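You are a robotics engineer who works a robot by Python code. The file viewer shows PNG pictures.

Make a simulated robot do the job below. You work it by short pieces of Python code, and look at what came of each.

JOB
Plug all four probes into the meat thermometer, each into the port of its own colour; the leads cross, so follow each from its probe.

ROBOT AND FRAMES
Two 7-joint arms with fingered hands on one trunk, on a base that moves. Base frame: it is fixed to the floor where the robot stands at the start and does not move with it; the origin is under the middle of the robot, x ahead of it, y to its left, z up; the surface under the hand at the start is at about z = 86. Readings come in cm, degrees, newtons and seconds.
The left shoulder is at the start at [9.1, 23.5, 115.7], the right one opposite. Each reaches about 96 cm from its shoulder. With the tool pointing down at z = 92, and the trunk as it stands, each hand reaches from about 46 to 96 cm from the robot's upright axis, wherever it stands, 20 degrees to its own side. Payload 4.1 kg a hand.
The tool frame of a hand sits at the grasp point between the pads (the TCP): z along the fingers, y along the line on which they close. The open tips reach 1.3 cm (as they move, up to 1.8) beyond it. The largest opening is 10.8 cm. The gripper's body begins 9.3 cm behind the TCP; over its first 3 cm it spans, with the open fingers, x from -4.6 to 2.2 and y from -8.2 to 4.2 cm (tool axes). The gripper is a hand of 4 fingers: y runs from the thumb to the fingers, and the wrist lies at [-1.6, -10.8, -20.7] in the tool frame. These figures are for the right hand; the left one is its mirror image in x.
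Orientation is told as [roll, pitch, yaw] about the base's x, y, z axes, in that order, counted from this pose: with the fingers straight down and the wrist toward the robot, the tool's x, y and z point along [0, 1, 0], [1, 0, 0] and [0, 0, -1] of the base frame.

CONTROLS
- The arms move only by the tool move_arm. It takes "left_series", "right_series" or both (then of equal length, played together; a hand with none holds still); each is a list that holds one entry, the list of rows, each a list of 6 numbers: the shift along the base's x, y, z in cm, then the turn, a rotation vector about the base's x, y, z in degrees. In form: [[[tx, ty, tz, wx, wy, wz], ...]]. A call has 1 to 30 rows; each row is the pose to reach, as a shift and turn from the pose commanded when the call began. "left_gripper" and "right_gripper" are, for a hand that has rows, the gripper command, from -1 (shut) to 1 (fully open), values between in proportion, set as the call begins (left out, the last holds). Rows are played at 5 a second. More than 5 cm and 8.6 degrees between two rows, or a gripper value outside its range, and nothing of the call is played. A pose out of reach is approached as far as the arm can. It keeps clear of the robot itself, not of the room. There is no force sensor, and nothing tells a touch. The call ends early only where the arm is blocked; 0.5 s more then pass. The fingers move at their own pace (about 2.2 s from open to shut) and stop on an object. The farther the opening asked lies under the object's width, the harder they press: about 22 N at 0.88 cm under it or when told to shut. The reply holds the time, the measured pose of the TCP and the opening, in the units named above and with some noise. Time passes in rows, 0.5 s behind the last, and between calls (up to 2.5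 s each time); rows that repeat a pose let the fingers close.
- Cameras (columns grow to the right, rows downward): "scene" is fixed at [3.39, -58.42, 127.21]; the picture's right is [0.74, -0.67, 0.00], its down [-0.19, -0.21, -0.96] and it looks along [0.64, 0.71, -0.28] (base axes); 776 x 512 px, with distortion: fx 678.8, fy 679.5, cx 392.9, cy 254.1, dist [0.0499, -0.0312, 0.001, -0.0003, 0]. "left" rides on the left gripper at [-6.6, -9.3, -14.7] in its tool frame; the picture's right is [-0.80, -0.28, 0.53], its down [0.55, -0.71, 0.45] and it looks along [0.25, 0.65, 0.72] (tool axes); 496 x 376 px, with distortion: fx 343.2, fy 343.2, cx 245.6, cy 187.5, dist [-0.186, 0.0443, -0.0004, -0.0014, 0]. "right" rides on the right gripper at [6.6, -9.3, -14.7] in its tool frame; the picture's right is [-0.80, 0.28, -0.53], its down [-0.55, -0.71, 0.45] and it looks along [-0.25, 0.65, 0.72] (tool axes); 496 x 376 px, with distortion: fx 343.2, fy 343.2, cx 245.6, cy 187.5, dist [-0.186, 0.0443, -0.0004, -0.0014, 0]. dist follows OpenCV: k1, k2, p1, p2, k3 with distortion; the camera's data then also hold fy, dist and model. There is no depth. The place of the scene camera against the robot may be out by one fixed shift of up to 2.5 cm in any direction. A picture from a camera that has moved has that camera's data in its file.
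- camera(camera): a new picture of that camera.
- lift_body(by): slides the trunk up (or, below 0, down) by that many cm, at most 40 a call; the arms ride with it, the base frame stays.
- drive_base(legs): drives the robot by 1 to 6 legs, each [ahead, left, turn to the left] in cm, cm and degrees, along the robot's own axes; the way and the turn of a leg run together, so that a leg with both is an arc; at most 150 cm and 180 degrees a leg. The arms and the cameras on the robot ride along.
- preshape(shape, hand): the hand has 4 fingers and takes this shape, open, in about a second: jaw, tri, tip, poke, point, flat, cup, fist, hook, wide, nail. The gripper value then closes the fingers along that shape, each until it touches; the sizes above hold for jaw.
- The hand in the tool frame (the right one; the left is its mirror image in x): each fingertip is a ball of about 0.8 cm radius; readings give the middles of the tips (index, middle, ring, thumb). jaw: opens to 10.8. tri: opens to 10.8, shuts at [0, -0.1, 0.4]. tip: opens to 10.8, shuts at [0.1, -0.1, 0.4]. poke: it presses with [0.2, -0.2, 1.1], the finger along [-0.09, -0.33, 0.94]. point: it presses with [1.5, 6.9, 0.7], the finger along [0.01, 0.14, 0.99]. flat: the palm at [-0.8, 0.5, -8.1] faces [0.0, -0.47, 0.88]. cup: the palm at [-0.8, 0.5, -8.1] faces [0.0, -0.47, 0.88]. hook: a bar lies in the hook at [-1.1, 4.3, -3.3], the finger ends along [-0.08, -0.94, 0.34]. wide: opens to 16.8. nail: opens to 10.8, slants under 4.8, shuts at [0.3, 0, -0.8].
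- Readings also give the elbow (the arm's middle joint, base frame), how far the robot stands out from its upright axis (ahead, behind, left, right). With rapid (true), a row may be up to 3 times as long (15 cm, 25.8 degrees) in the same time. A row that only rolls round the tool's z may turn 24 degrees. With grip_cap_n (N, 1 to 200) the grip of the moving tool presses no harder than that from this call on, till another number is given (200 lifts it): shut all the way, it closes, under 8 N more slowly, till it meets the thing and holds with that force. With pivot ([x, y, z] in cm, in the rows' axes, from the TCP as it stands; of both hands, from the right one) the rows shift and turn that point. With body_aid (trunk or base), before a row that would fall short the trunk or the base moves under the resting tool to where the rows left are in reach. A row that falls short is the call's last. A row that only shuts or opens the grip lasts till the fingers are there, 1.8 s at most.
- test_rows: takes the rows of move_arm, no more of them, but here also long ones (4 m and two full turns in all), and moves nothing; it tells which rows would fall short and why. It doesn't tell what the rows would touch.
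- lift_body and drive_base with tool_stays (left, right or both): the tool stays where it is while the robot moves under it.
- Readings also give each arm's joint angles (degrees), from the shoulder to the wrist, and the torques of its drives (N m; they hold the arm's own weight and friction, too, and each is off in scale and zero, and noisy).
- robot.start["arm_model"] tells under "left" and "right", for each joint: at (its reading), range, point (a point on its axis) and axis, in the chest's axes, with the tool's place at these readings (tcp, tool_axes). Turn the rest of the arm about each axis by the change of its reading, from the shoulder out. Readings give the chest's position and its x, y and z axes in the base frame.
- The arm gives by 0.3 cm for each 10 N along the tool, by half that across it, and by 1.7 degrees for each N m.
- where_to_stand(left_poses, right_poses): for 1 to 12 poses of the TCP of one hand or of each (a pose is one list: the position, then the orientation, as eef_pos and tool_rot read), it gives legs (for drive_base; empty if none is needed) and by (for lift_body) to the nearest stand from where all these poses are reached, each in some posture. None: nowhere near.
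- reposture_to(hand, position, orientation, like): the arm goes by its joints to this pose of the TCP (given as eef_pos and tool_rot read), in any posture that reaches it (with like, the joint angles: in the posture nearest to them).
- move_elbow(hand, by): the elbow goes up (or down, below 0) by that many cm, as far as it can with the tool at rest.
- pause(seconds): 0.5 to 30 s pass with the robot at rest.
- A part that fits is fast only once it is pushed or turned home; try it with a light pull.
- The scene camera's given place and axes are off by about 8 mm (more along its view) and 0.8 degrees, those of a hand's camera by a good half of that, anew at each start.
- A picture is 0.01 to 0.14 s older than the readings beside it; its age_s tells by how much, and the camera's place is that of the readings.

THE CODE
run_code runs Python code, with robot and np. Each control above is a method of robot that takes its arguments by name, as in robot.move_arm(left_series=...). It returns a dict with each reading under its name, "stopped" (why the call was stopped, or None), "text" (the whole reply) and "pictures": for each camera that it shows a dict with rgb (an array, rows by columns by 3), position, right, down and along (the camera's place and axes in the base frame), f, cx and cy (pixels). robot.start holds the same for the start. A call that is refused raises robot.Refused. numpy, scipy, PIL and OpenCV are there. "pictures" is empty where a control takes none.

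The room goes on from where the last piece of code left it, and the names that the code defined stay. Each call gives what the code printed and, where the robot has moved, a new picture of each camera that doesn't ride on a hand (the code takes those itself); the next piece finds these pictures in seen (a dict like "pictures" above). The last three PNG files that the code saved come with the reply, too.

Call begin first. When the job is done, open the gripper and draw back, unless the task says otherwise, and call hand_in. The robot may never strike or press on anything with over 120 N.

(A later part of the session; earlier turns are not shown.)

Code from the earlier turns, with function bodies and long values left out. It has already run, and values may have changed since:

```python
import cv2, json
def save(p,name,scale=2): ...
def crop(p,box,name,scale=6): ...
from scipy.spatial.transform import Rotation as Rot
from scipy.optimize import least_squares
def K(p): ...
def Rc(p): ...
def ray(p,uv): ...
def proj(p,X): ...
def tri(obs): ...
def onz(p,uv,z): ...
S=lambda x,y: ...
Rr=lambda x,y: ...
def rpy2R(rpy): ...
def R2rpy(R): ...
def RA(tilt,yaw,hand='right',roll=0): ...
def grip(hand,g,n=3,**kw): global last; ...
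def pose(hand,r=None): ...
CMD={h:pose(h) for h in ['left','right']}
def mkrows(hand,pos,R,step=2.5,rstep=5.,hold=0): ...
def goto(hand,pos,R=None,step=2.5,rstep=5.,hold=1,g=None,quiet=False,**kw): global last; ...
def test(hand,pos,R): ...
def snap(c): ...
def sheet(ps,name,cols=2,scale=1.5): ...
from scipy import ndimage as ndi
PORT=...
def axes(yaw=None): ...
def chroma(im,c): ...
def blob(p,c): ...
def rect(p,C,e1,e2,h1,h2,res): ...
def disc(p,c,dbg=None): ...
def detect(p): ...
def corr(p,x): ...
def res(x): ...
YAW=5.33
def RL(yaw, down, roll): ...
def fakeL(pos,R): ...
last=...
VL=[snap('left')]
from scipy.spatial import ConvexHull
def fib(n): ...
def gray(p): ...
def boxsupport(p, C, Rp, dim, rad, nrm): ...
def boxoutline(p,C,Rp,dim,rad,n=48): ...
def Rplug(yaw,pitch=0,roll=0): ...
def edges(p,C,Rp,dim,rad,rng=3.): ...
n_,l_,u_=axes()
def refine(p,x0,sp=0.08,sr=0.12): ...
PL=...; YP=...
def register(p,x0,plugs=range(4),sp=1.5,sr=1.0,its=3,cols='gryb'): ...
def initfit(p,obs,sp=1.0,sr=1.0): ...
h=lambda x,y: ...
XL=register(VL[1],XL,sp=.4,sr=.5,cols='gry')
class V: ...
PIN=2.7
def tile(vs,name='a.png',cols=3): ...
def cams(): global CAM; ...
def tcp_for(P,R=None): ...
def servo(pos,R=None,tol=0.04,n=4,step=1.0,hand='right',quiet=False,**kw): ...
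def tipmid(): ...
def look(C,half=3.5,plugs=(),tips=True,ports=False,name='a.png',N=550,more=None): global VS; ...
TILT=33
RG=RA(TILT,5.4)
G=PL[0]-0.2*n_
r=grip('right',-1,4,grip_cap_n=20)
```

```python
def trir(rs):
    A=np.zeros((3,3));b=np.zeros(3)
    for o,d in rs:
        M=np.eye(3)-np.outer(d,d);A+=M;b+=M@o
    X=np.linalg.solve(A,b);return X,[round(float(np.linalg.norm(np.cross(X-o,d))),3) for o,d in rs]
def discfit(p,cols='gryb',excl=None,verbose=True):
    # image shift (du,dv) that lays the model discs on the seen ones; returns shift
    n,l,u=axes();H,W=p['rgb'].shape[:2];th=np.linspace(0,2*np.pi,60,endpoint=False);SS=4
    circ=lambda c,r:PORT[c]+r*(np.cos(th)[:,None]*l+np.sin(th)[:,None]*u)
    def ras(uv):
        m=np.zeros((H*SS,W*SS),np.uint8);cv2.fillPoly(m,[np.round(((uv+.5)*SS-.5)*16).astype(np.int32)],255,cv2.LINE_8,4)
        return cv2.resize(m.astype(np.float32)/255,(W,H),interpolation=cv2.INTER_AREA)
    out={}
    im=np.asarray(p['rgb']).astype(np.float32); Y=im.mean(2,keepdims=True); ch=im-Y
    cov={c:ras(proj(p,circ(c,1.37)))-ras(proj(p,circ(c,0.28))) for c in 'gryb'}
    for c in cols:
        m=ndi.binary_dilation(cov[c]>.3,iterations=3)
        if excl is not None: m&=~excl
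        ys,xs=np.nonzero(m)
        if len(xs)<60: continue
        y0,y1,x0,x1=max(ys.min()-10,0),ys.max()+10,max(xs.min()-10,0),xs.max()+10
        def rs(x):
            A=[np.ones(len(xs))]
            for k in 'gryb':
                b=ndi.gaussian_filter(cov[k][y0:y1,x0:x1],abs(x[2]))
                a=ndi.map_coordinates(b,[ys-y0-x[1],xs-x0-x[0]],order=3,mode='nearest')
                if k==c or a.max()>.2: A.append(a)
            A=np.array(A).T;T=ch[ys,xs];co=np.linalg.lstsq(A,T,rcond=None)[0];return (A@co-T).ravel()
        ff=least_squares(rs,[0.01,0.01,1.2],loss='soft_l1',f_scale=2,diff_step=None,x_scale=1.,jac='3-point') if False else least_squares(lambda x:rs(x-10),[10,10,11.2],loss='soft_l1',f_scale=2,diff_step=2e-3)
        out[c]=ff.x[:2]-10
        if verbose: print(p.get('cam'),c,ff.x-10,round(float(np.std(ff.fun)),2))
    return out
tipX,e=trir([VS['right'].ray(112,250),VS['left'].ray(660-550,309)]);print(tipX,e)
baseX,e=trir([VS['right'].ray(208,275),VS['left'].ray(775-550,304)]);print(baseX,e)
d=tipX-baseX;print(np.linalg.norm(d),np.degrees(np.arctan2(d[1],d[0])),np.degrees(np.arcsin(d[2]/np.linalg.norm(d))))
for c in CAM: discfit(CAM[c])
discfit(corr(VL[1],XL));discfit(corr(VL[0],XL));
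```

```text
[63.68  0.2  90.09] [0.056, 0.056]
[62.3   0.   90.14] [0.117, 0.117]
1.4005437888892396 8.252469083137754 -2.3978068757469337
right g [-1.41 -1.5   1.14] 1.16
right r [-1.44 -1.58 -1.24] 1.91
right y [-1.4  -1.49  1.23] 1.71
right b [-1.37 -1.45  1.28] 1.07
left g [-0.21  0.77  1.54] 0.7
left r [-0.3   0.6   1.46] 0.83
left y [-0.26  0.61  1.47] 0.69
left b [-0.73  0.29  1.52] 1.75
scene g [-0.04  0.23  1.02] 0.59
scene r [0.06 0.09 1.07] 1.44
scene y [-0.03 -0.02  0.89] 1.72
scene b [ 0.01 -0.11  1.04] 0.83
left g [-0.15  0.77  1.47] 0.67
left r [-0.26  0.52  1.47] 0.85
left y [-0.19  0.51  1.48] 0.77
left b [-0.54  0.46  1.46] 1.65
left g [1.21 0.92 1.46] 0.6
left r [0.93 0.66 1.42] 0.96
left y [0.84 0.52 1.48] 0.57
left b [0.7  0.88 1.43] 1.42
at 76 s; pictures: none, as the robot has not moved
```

```python
def plugmask(p,tip,d,grow=3):
    H,W=p['rgb'].shape[:2];m=np.zeros((H,W),np.uint8)
    for pts in [np.vstack([tip+fib(30)*.22,tip-1.4*d+fib(30)*.22]),np.vstack([tip-1.7*d+fib(60)*.85,tip-4*d+fib(60)*.85])]:
        uv=proj(p,pts);cv2.fillPoly(m,[np.round(uv[ConvexHull(uv).vertices]).astype(np.int32)],1)
    return ndi.binary_dilation(m>0,iterations=grow)
DONE=[]
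def handmask(p):
    H,W=p['rgb'].shape[:2];m=np.zeros((H,W),np.uint8);t,R=pose('right')
    for a,b,r in [([0.2,1.1,.4],[1,4,-4],1.3),([0,-1.3,.3],[0,-4,-5],1.5)]:
        pts=np.vstack([t+R@np.array(a)+fib(60)*1.1,t+R@np.array(b)+fib(60)*r]);uv=proj(p,pts)
        cv2.fillPoly(m,[np.round(uv[ConvexHull(uv).vertices]).astype(np.int32)],1)
    return m>0
def regcam(p,tc,tip=None,d=None,verbose=False):
    ex=handmask(p);H,W=ex.shape
    if tip is not None: ex|=plugmask(p,tip,d,2)
    for c in DONE: ex|=plugmask(p,PORT[c]+1.4*n_,n_,2)
    th=np.linspace(0,2*np.pi,24,endpoint=False);cols=''
    for c in 'gryb':
        uv=np.round(proj(p,PORT[c]+1.37*(np.cos(th)[:,None]*l_+np.sin(th)[:,None]*u_))).astype(int)
        ins=(uv[:,0]>2)&(uv[:,0]<W-3)&(uv[:,1]>2)&(uv[:,1]<H-3)
        if ins.all() and (~ex[uv[:,1],uv[:,0]]).mean()>0.55 and not(p['cam']=='left' and c=='b' and tc!='b'): cols+=c
    sh=discfit(p,cols,ex,verbose=False)
    if verbose: print(p['cam'],{c:np.round(v,2).tolist() for c,v in sh.items()})
    if not sh: return p
    obs={c:proj(p,PORT[c])[0]+v for c,v in sh.items()}
    ff=least_squares(lambda x:np.r_[np.concatenate([(proj(corr(p,x),PORT[c])[0]-uv)/0.15 for c,uv in obs.items()]),x[:3]/0.08,x[3:]/0.2],np.zeros(6),loss='soft_l1',f_scale=2)
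    return corr(p,ff.x)
def sethold(tip,d,cam):
    global HOLD
    R=Rc(cam);HOLD=(R.T@(tip-cam['position']),R.T@(d/np.linalg.norm(d)))
def gethold(cam):
    R=Rc(cam);return cam['position']+R@HOLD[0],R@HOLD[1]
def ang(d): return np.degrees(np.arctan2(d[1],d[0])),np.degrees(np.arcsin(d[2]/np.linalg.norm(d)))
def rel(X,c): return np.array([(X-PORT[c])@a for a in(n_,l_,u_)])
def observe(c,half=2.2,N=800,show=True,name='a.png',ctr=-0.9,which=('right','left')):
    global RC,VS,TIP,DIR
    cams();tip,d=gethold(CAM['right'])
    RC={k:regcam(CAM[k],c,tip,d,True) for k in ['right','left']};RC['scene']=CAM['scene']
    TIP,DIR=gethold(RC['right']);print('tip rel port (in,left,up)',rel(TIP,c),'yaw,pitch',np.round(ang(DIR),1))
    if show:
        VS={};raw=[]
        for k in which:
            v=V(RC[k],TIP+ctr*DIR,half,N);raw.append(V(RC[k],TIP+ctr*DIR,half,N));v.ports();v.plug(TIP-PIN*DIR,Rplug(*ang(DIR)));v.line([PORT[c],PORT[c]-4*n_],(255,0,255));VS[k]=v
        tile(raw+list(VS.values()),name,len(which))
def aim(c,depth,off=(0,0),rot=True,step=0.8,hold=2,pitch=0,yaw=0):
    # move so that the pin tip gets to depth (in) on the port axis, from the last observation
    tgt=PORT[c]+depth*n_+off[0]*l_+off[1]*u_
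    want=Rplug(YAW+yaw,pitch)[:,0]
    ax=np.cross(DIR,want);dR=Rot.from_rotvec(ax if rot else ax*0).as_matrix()
    p,R=pose('right');newp=tgt+dR@(p-TIP)
    goto('right',CMD['right'][0]+newp-p,dR@CMD['right'][1],step=step,hold=hold)
sethold(tipX,d,CAM['right'])
observe('g',show=False)
aim('g',-2.0)
observe('g',half=2.5,N=700)
```

```text
right {'g': [-1.42, -1.54], 'r': [-1.44, -1.59], 'y': [-1.39, -1.48], 'b': [-1.37, -1.45]}
left {'g': [-0.23, 0.77], 'r': [-0.34, 0.54], 'y': [-0.23, 0.62]}
tip rel port (in,left,up) [-5.75  0.54 -0.26] yaw,pitch [ 8.1 -2.5]
right at [64.35 -0.47 90.85] err [-0.05  0.18 -0.04] [-0.12  0.11  0.08] w 0.49 q [108.1, 16.7, -108.9, 83.1, -102.8, 91.1, 6.5]
right {'g': [-0.23, -0.91], 'r': [-0.16, -1.19], 'y': [-0.0, -1.25], 'b': [-0.01, -1.21]}
left {'g': [-0.13, 0.88], 'r': [-0.29, 0.61], 'y': [-0.17, 0.67]}
tip rel port (in,left,up) [-1.97  0.05  0.18] yaw,pitch [ 5.3 -0.2]
at 78 s; pictures: scene, a.png
```

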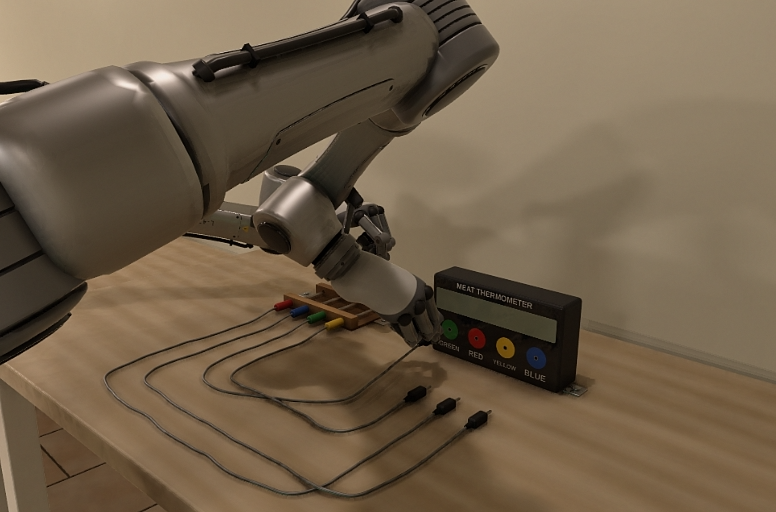

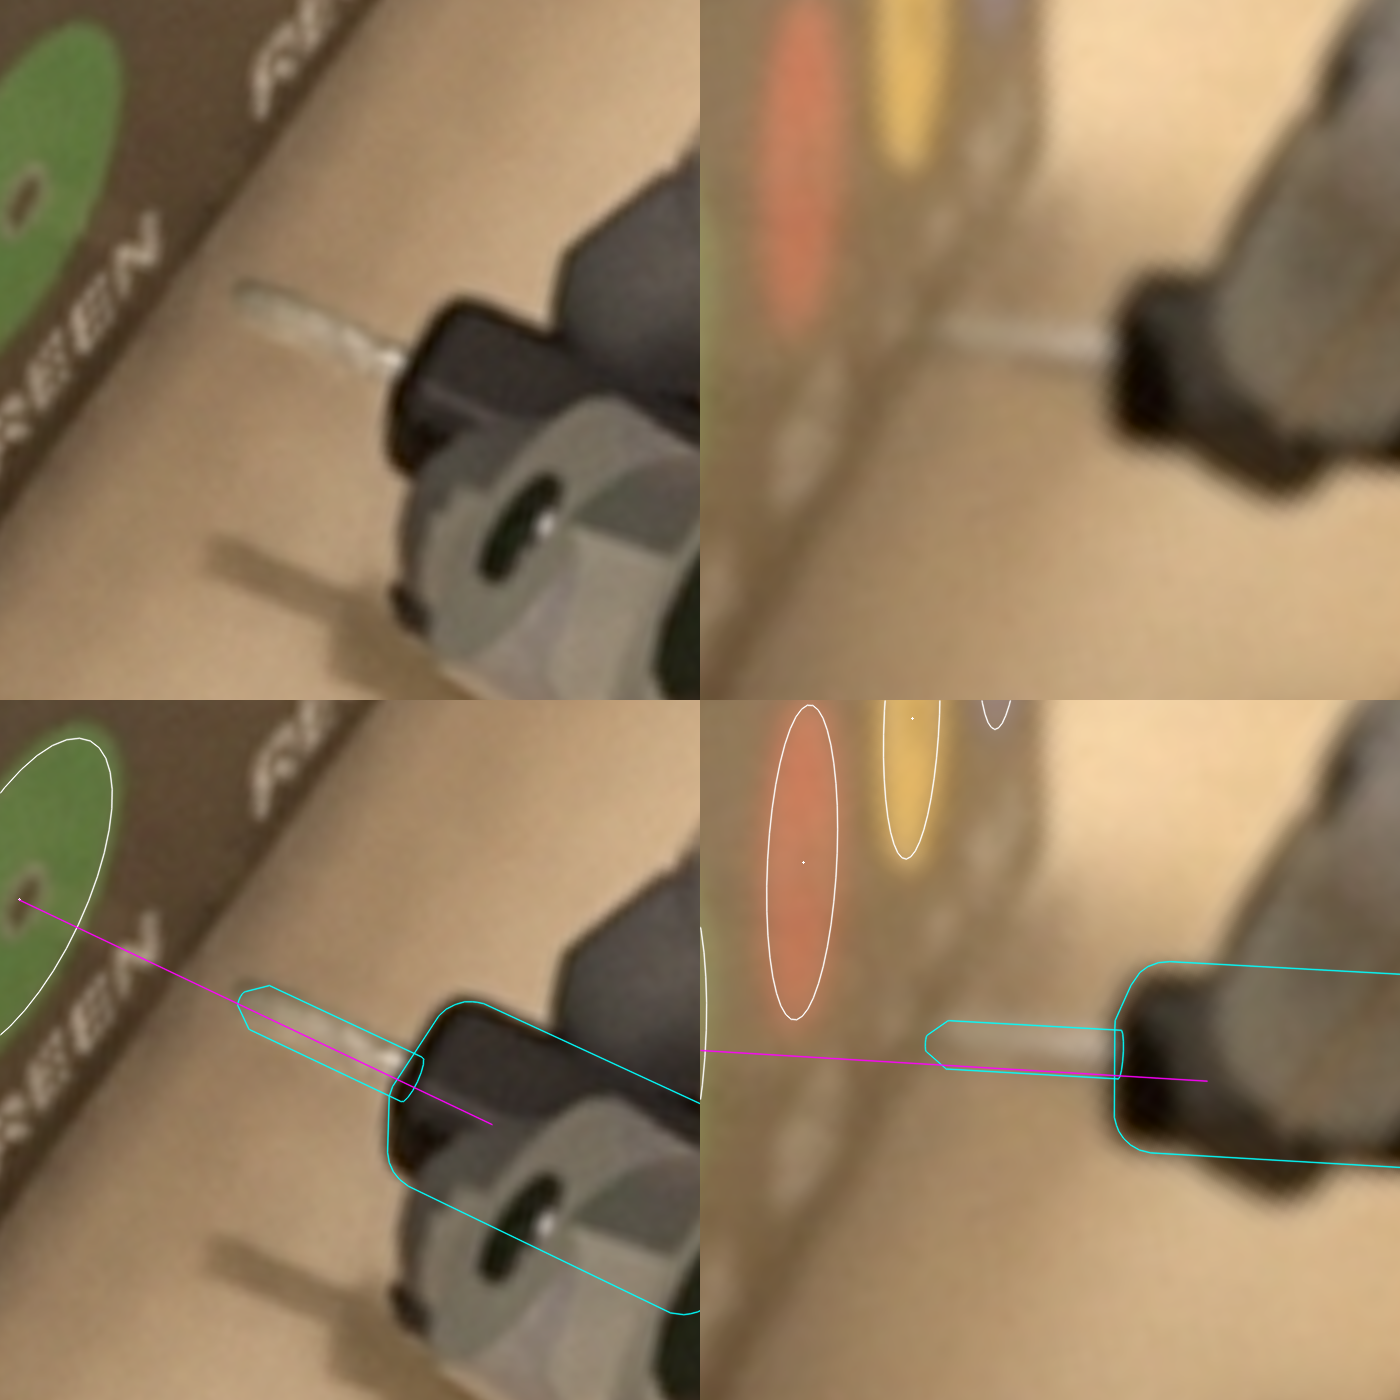

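```python
def pick(tr,tl,br,bl,w=1.0):
    global TIP,DIR
    t,e1=trir([VS['right'].ray(*tr),VS['left'].ray(*tl)]);b,e2=trir([VS['right'].ray(*br),VS['left'].ray(*bl)])
    # direction from the two image lines
    ns=[np.cross(VS[k].ray(*a)[1],VS[k].ray(*c)[1]) for k,a,c in[('right',tr,br),('left',tl,bl)]]
    d=np.cross(*ns);d/=np.linalg.norm(d);d*=np.sign(d@n_)
    print('picked',t,e1,e2,'len',np.linalg.norm(t-b).round(2),'ang',np.round(ang(d),1),'change',t-TIP)
    d=w*d+(1-w)*DIR;sethold(t,d,RC['right']);TIP,DIR=gethold(RC['right'])
pick((236,291),(225,336),(410,367),(418,352),0.6)
aim('g',-0.5,step=0.4)
observe('g',half=1.8,N=700,ctr=-0.5)
```

```text
picked [67.41  0.1  90.51] [0.018, 0.018] [0.019, 0.019] len 1.39 ang [8.8 2.7] change [ 0.03 -0.    0.06]
right at [65.82 -0.33 90.77] err [-0.01  0.12  0.02] [-0.11 -0.22  0.07] w 0.49 q [107.3, 15.8, -108.7, 78.1, -101.5, 91.6, 3.3]
right {'g': [-1.49, -0.59], 'r': [-1.32, -0.95], 'y': [-1.22, -0.83], 'b': [-1.1, -0.88]}
left {'g': [-0.12, 0.9], 'r': [-0.33, 0.27], 'y': [-0.16, 0.69]}
tip rel port (in,left,up) [-0.51 -0.03  0.01] yaw,pitch [5.3 0.3]
at 80 s; pictures: scene, a.png
```

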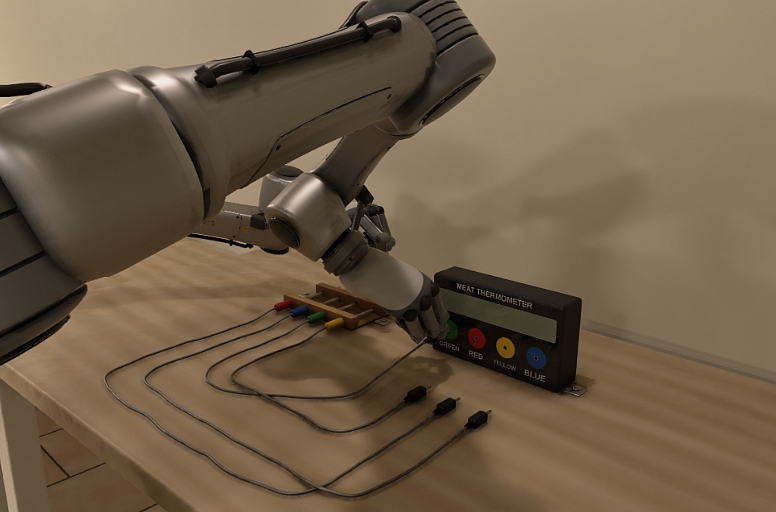

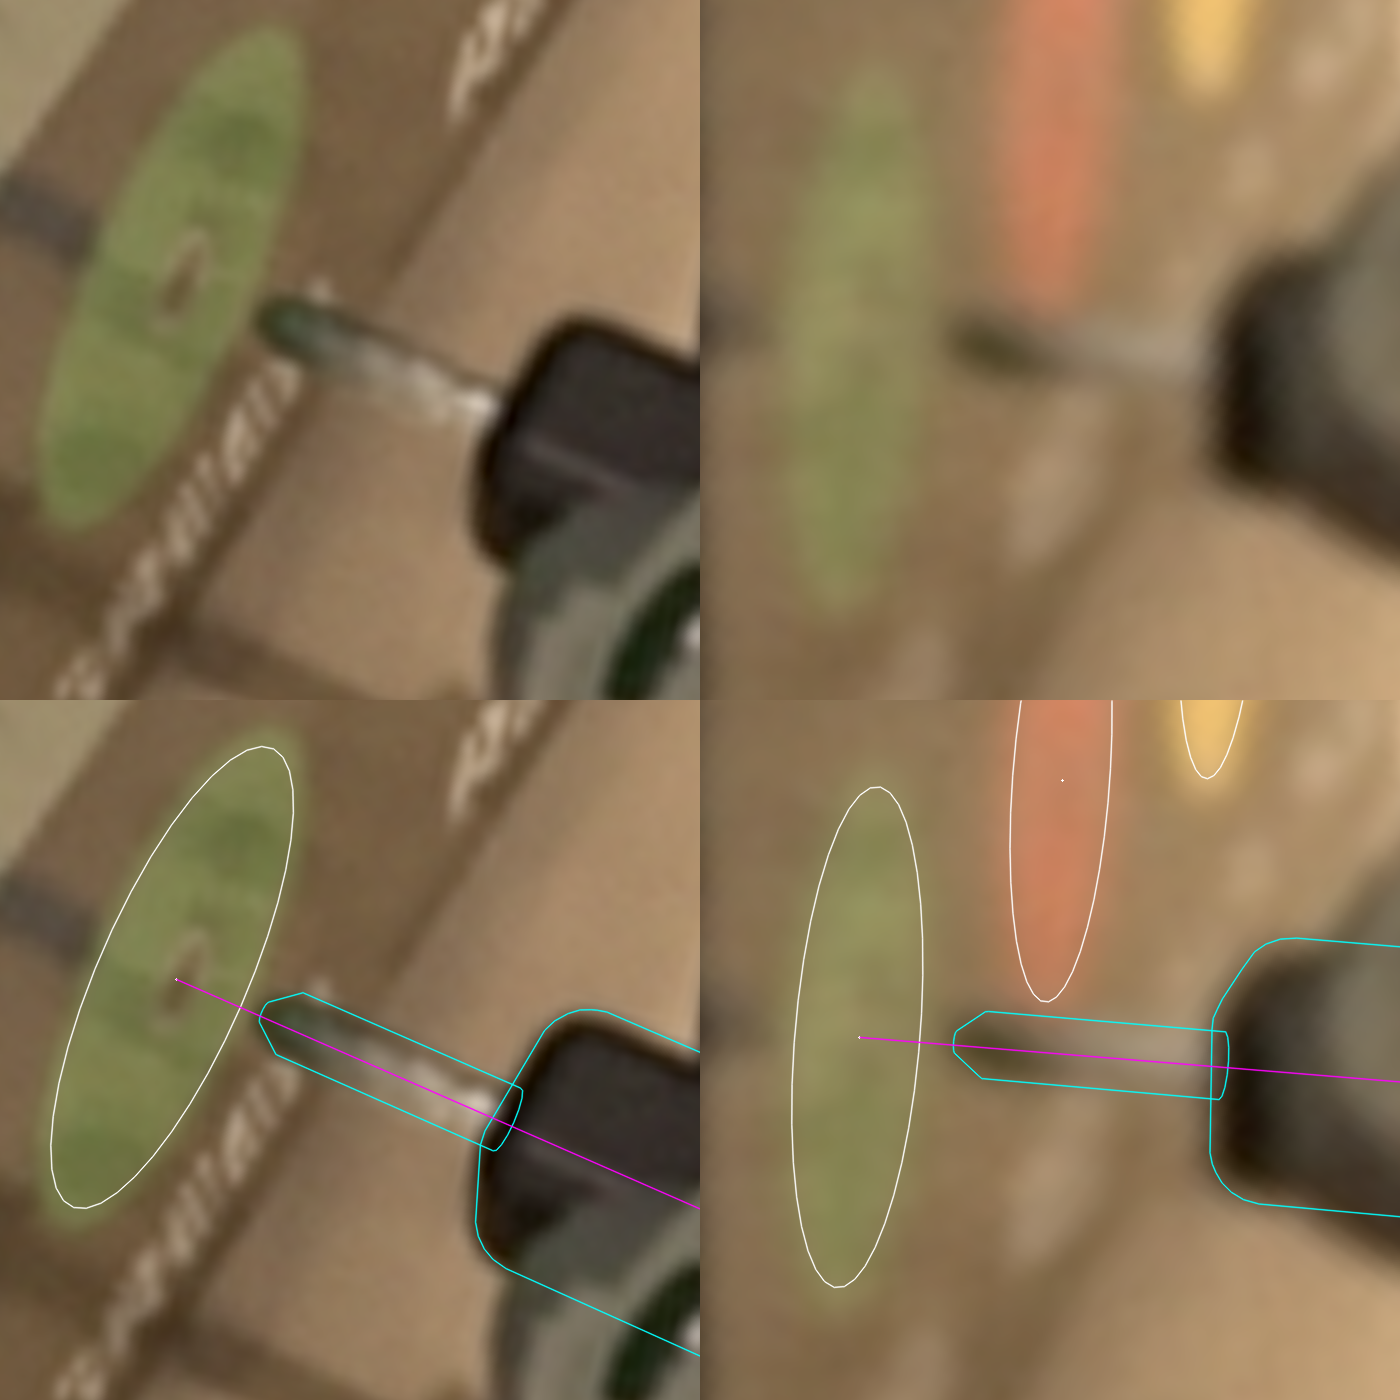

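```python
aim('g',-0.15,rot=False,step=0.2)
observe('g',half=1.8,N=500,ctr=-0.5,name='b.png')
print(last['right_joint torques'])
if np.hypot(*rel(TIP,'g')[1:])<0.08:
    aim('g',0.4,rot=False,step=0.2)
    observe('g',half=1.8,N=700,ctr=-0.9)
    print(last['right_joint torques'],last['right_fingertips'])
```

```text
right at [66.12 -0.18 90.68] err [-0.07  0.21 -0.06] [-0.11 -0.22  0.07] w 0.49 q [107.0, 15.5, -108.7, 77.0, -101.6, 91.3, 2.6]
right {'g': [-1.75, -1.35], 'r': [-1.74, -1.54], 'y': [-1.67, -1.3], 'b': [-1.65, -1.08]}
left {'g': [-0.2, 0.7], 'r': [-0.29, 0.35], 'y': [-0.18, 0.68]}
tip rel port (in,left,up) [-0.03  0.   -0.13] yaw,pitch [5.3 0.3]
[24.32, 10.36, 4.96, -1.66, -0.27, 0.54, 0.0]
at 81 s; pictures: scene, b.png
```

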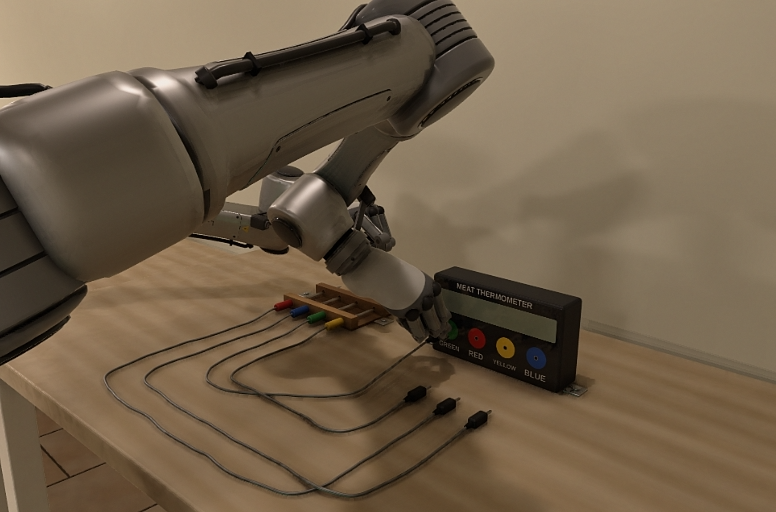

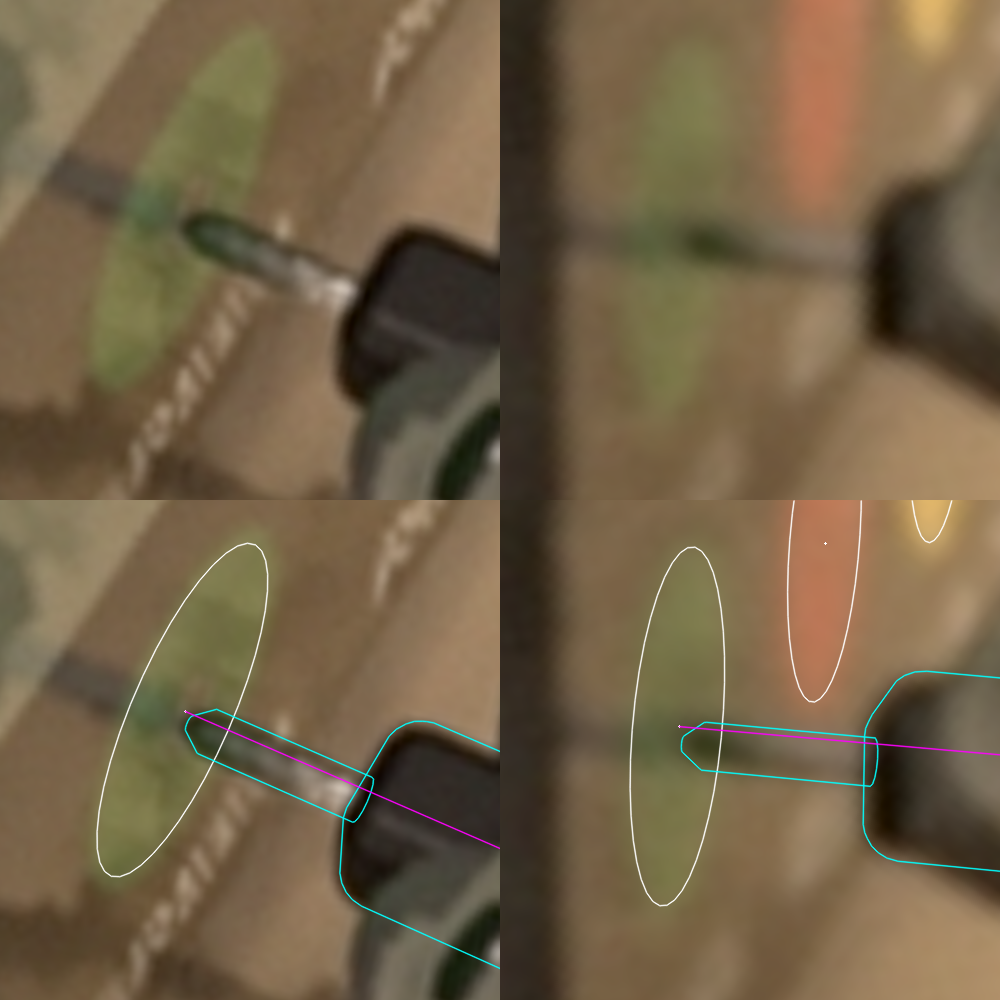

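```python
for i in range(4):
    aim('g',-0.06,rot=False,step=0.2)
    observe('g',half=1.8,N=500,ctr=-0.5,name='b.png')
    if np.hypot(*rel(TIP,'g')[1:])<0.06: break
if np.hypot(*rel(TIP,'g')[1:])<0.08:
    aim('g',0.4,rot=False,step=0.15)
    observe('g',half=1.8,N=600,ctr=-0.9)
    print(last['right_joint torques'],last['right_fingertips'])
```

```text
right at [66.09 -0.16 90.73] err [-0.07  0.23 -0.14] [-0.11 -0.22  0.07] w 0.49 q [107.1, 15.6, -108.7, 77.2, -101.6, 91.4, 2.6]
right {'g': [-0.51, -1.94], 'r': [-0.5, -2.32], 'y': [-0.56, -1.96], 'b': [-0.6, -1.67]}
left {'g': [-0.21, 0.99], 'r': [-0.2, 0.45], 'y': [-0.16, 0.66]}
tip rel port (in,left,up) [-0.06 -0.05 -0.02] yaw,pitch [5.3 0.3]
right at [66.46 -0.17 90.81] err [-0.16  0.14 -0.08] [-0.11 -0.22  0.07] w 0.49 q [107.0, 15.4, -108.7, 76.1, -101.6, 91.3, 1.9]
right {'g': [0.86, -0.65], 'r': [0.66, -0.6], 'y': [0.49, -0.33], 'b': [0.36, -0.15]}
left {'g': [0.02, 1.19], 'r': [-0.22, 0.43], 'y': [-0.22, 0.58]}
tip rel port (in,left,up) [ 0.31  0.04 -0.02] yaw,pitch [5.2 0.5]
[24.88, 9.73, 5.44, -2.11, -0.55, 0.19, 0.0] [[0.2, 0.98, 0.42], [-0.85, -0.29, -6.28], [-2.78, -0.44, -7.1], [-0.04, -1.23, 0.29]]
at 83 s; pictures: scene, b.png, a.png
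```

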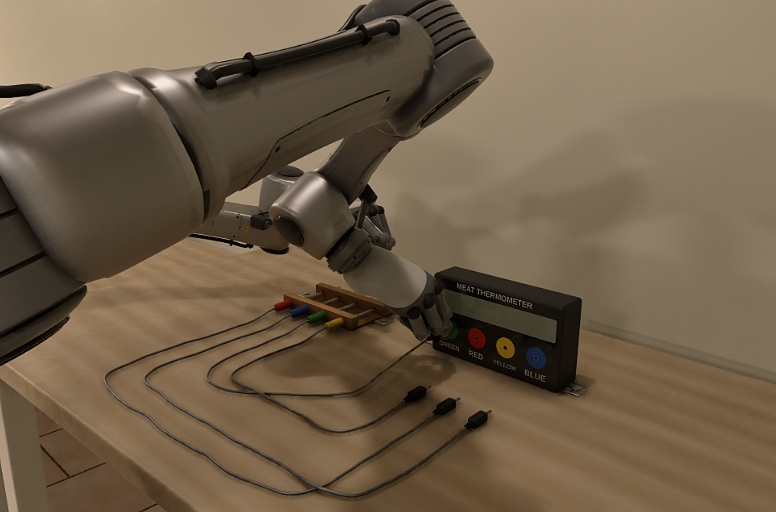

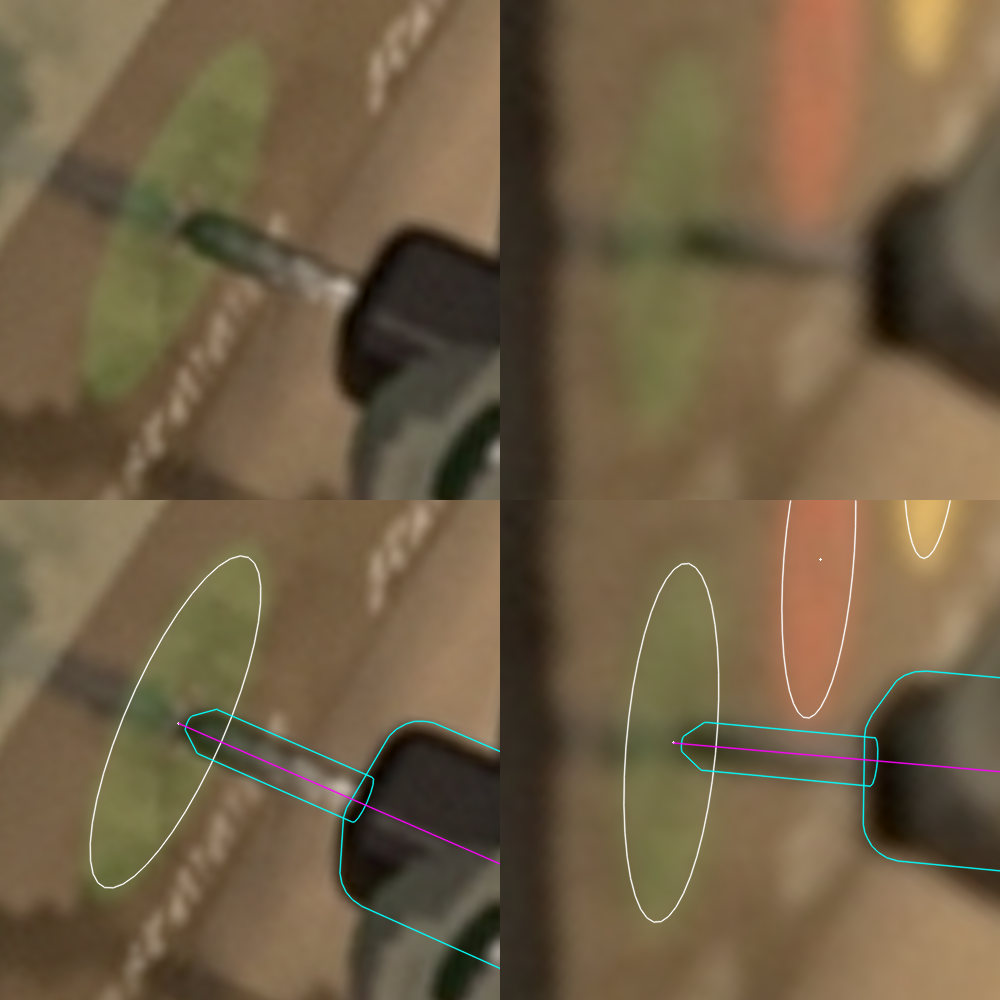

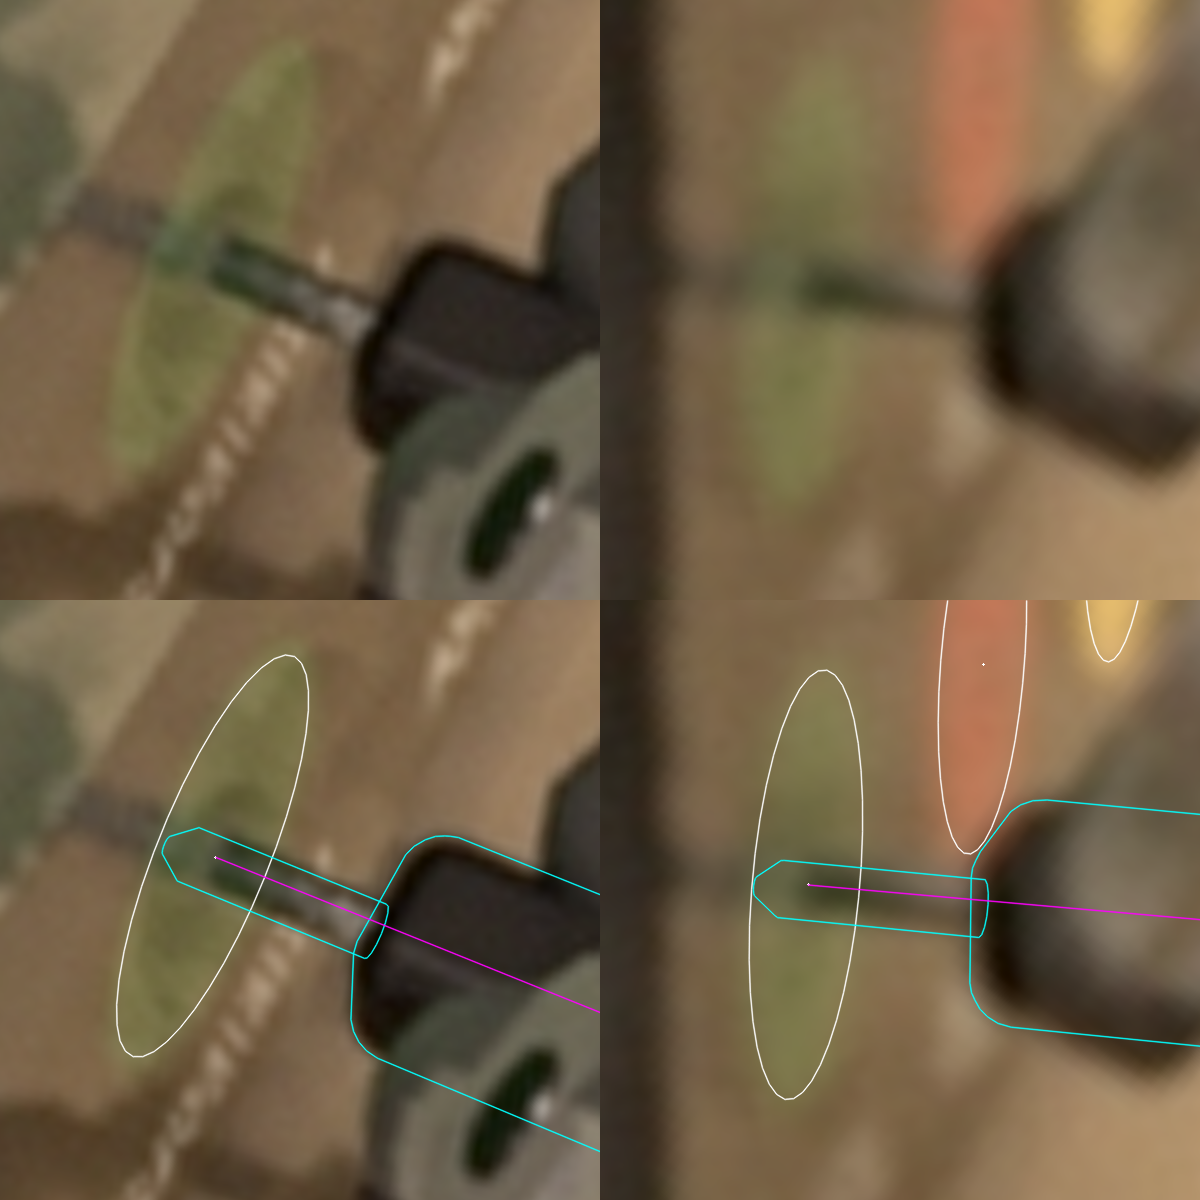

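```python
def push(d,step=0.15,hold=2,off=(0,0),**kw):
    goto('right',CMD['right'][0]+d*n_+off[0]*l_+off[1]*u_,step=step,hold=hold,**kw)
    print('   tq',last['right_joint torques'],'tips',last['right_fingertips'][0],last['right_fingertips'][3])
push(0.6)
observe('g',half=1.8,N=600,ctr=-1.3)
```

```text
right at [67.08 -0.15 90.97] err [-0.14  0.1   0.08] [-0.22  0.08 -0.23] w 0.49 q [106.8, 15.2, -108.7, 74.7, -101.4, 91.3, 0.7]
   tq [24.98, 11.06, 4.57, -3.18, -1.16, 0.17, 0.08] tips [0.2, 0.98, 0.42] [-0.02, -1.23, 0.23]
right {'g': [-2.77, 1.34], 'r': [-2.64, 0.92], 'y': [-2.44, 0.83], 'b': [-2.26, 0.94]}
left {'g': [0.46, 1.48]}
tip rel port (in,left,up) [0.8  0.01 0.11] yaw,pitch [4.9 0.1]
at 85 s; pictures: scene, a.png
```

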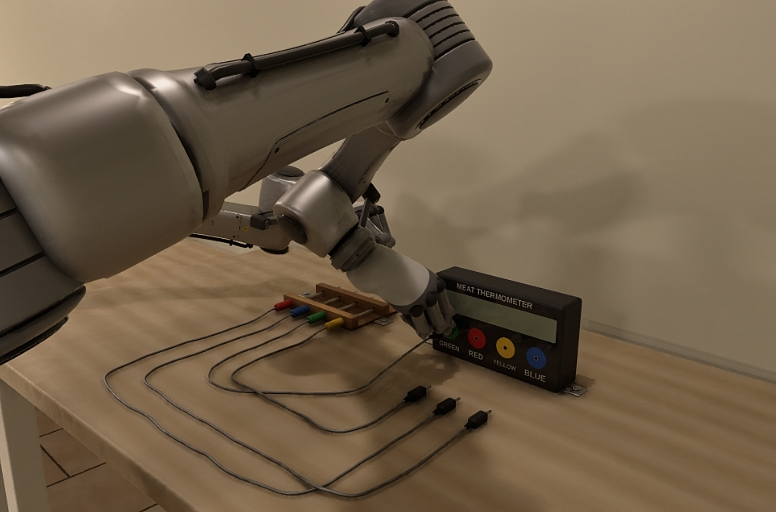

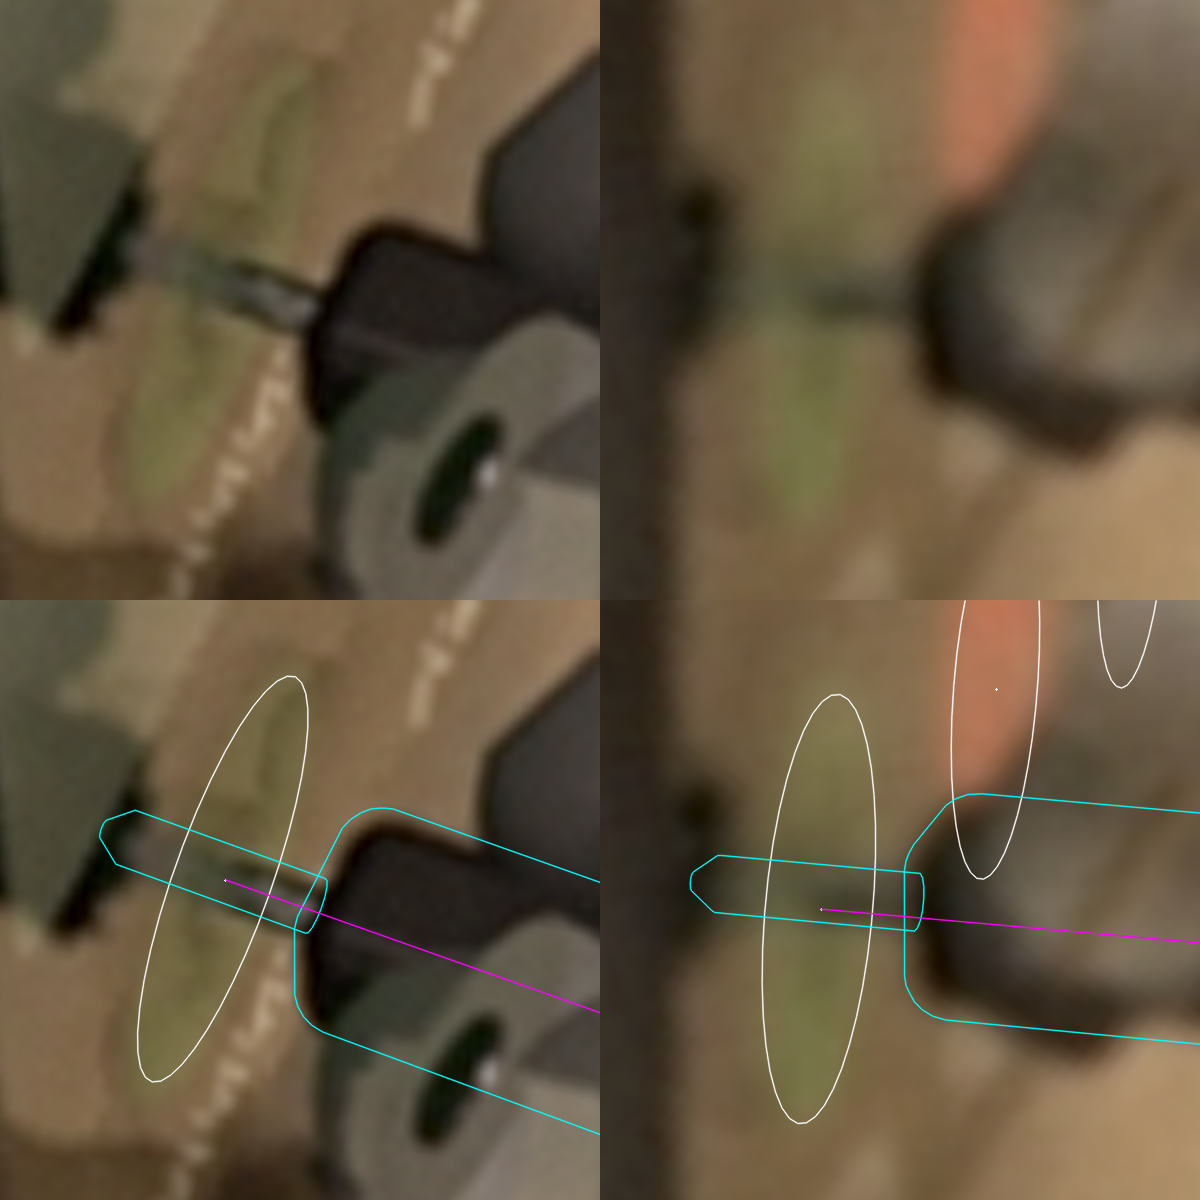

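```python
AM=robot.start['arm_model']['right']
def jac(r=None):
    r=r or last;q=np.radians(np.array(r['right_joint angles'])-np.array(AM['at']))
    R=np.eye(3);t=np.zeros(3);ax=[];pt=[]
    for i in range(7):
        a=R@np.array(AM['axis'][i]);p=R@np.array(AM['point'][i])+t;ax.append(a);pt.append(p)
        Ri=Rot.from_rotvec(a/np.linalg.norm(a)*q[i]).as_matrix();R=Ri@R;t=Ri@(t-p)+p
    tcp=R@np.array(AM['tcp'])+t
    return np.array([np.cross(a,tcp-p)/100 for a,p in zip(ax,pt)])
TQ0=np.array([24.32, 10.36, 4.96, -1.66, -0.27, 0.54, 0.0])
def force():
    W=1/np.array([1,1,.6,.5,.15,.12,.08]);F=np.linalg.lstsq(jac()*W[:,None],(np.array(last['right_joint torques'])-TQ0)*W,rcond=None)[0]
    return np.array([F@n_,F@l_,F[2]])
print(force())
push(0.4,off=(0,-0.08));print(force())
observe('g',half=1.8,N=500,ctr=-1.5,name='b.png')
push(0.35);print(force())
observe('g',half=1.8,N=500,ctr=-1.5)
```

```text
[ 4.48 -0.05 -0.49]
right at [67.25 -0.14 90.8 ] err [-0.36  0.07 -0.01] [-0.22  0.08 -0.23] w 0.49 q [106.6, 15.0, -108.7, 73.8, -101.5, 91.1, 0.2]
   tq [25.67, 12.41, 4.14, -4.52, -2.09, -0.43, 0.15] tips [0.2, 0.98, 0.42] [-0.07, -1.2, 0.41]
[ 9.65  0.25 -1.71]
right {'g': [-1.65, -0.83], 'r': [-1.23, -0.56], 'y': [-1.2, -0.52], 'b': [-1.02, -0.6]}
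left {'g': [2.09, -0.43]}
tip rel port (in,left,up) [0.98 0.09 0.09] yaw,pitch [ 5.1 -0.1]
right at [67.61 -0.01 90.9 ] err [-0.35  0.17  0.09] [-0.32  0.07 -0.23] w 0.49 q [106.5, 14.8, -108.7, 73.0, -101.5, 91.1, -0.6]
   tq [25.99, 11.42, 4.83, -4.03, -1.75, -0.43, 0.14] tips [0.2, 0.98, 0.42] [-0.07, -1.2, 0.41]
[ 7.85  1.36 -0.68]
right {'r': [-0.53, 0.27], 'y': [-0.71, 0.33], 'b': [-0.62, 0.01]}
left {}
tip rel port (in,left,up) [1.43 0.06 0.11] yaw,pitch [4.9 0.1]
at 87 s; pictures: scene, b.png, a.png
```

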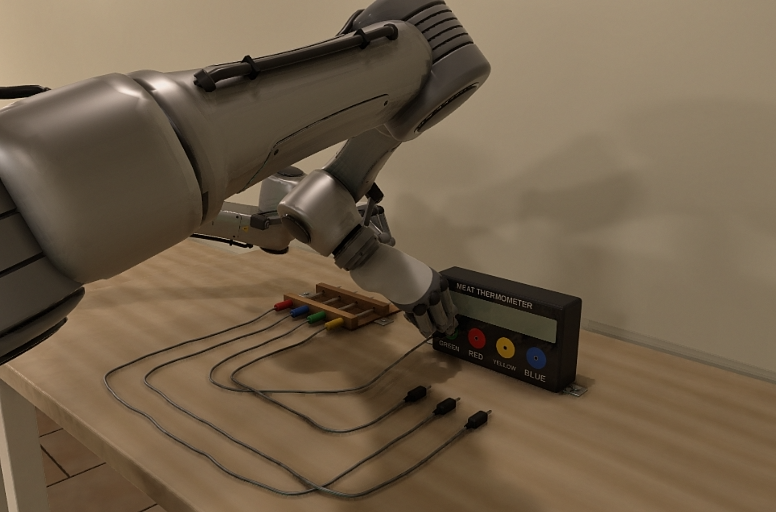

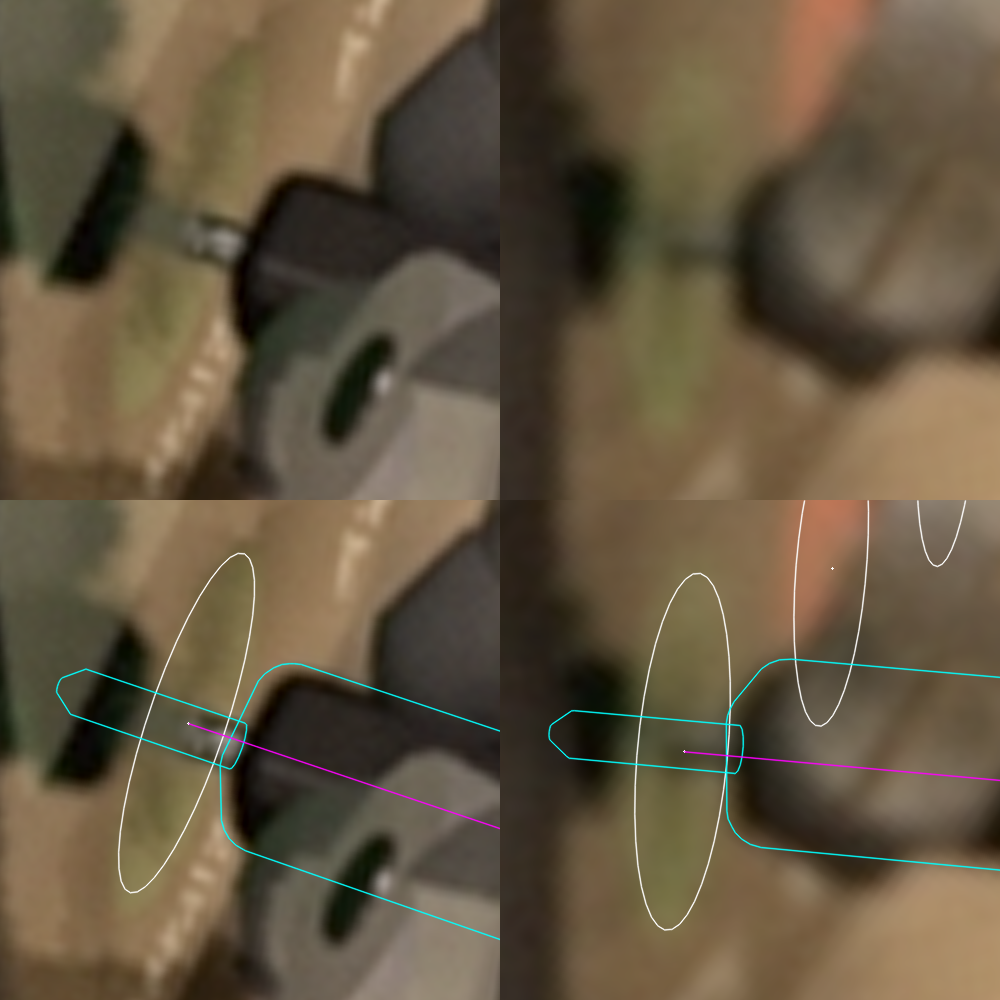

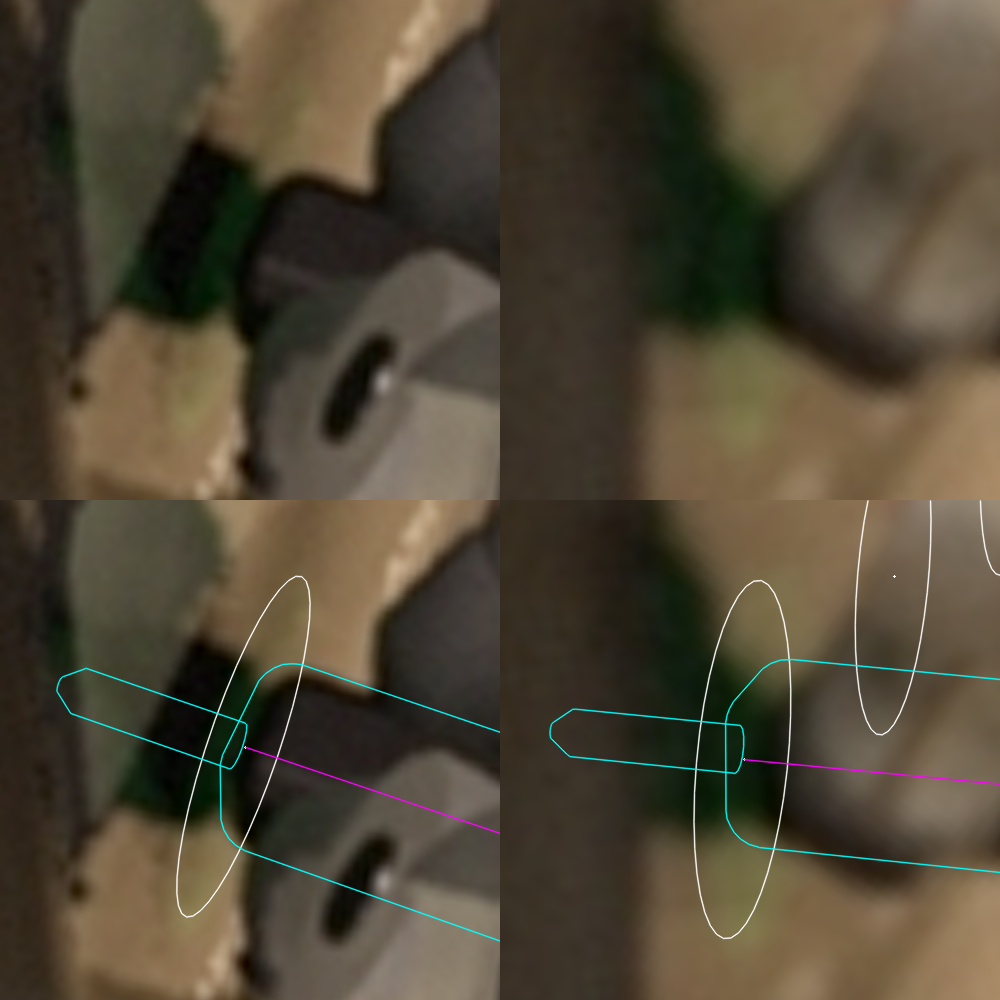

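```python
push(0.25,off=(-0.03,-0.05));print(force())
observe('g',half=1.8,N=500,ctr=-1.5,name='b.png')
push(0.15);print(force())
observe('g',half=1.8,N=500,ctr=-1.5)
```

```text
right at [67.66 -0.   90.85] err [-0.56  0.19  0.09] [-0.32  0.17 -0.23] w 0.5 q [106.4, 14.7, -108.7, 72.5, -101.5, 91.0, -0.8]
   tq [26.27, 12.5, 4.57, -5.4, -2.66, -0.99, 0.19] tips [0.06, 0.87, 0.45] [-0.07, -1.2, 0.41]
[12.84  1.57 -1.87]
right {'r': [-0.48, 0.14], 'y': [-0.54, 0.02], 'b': [-0.48, -0.1]}
left {}
tip rel port (in,left,up) [1.47 0.11 0.11] yaw,pitch [4.9 0.1]
right at [67.74 -0.15 90.77] err [-0.62  0.02  0.01] [-0.32  0.27 -0.23] w 0.5 q [106.3, 14.6, -108.7, 72.3, -101.5, 91.0, -1.2]
   tq [28.1, 13.76, 4.46, -6.91, -3.75, -1.35, 0.36] tips [0.06, 0.87, 0.45] [-0.07, -1.2, 0.41]
[17.6   1.86 -0.73]
right {'r': [2.35, 0.81], 'y': [1.68, 1.29], 'b': [1.5, 1.21]}
left {}
tip rel port (in,left,up) [1.54 0.06 0.06] yaw,pitch [4.9 0.2]
at 89 s; pictures: scene, b.png, a.png
```

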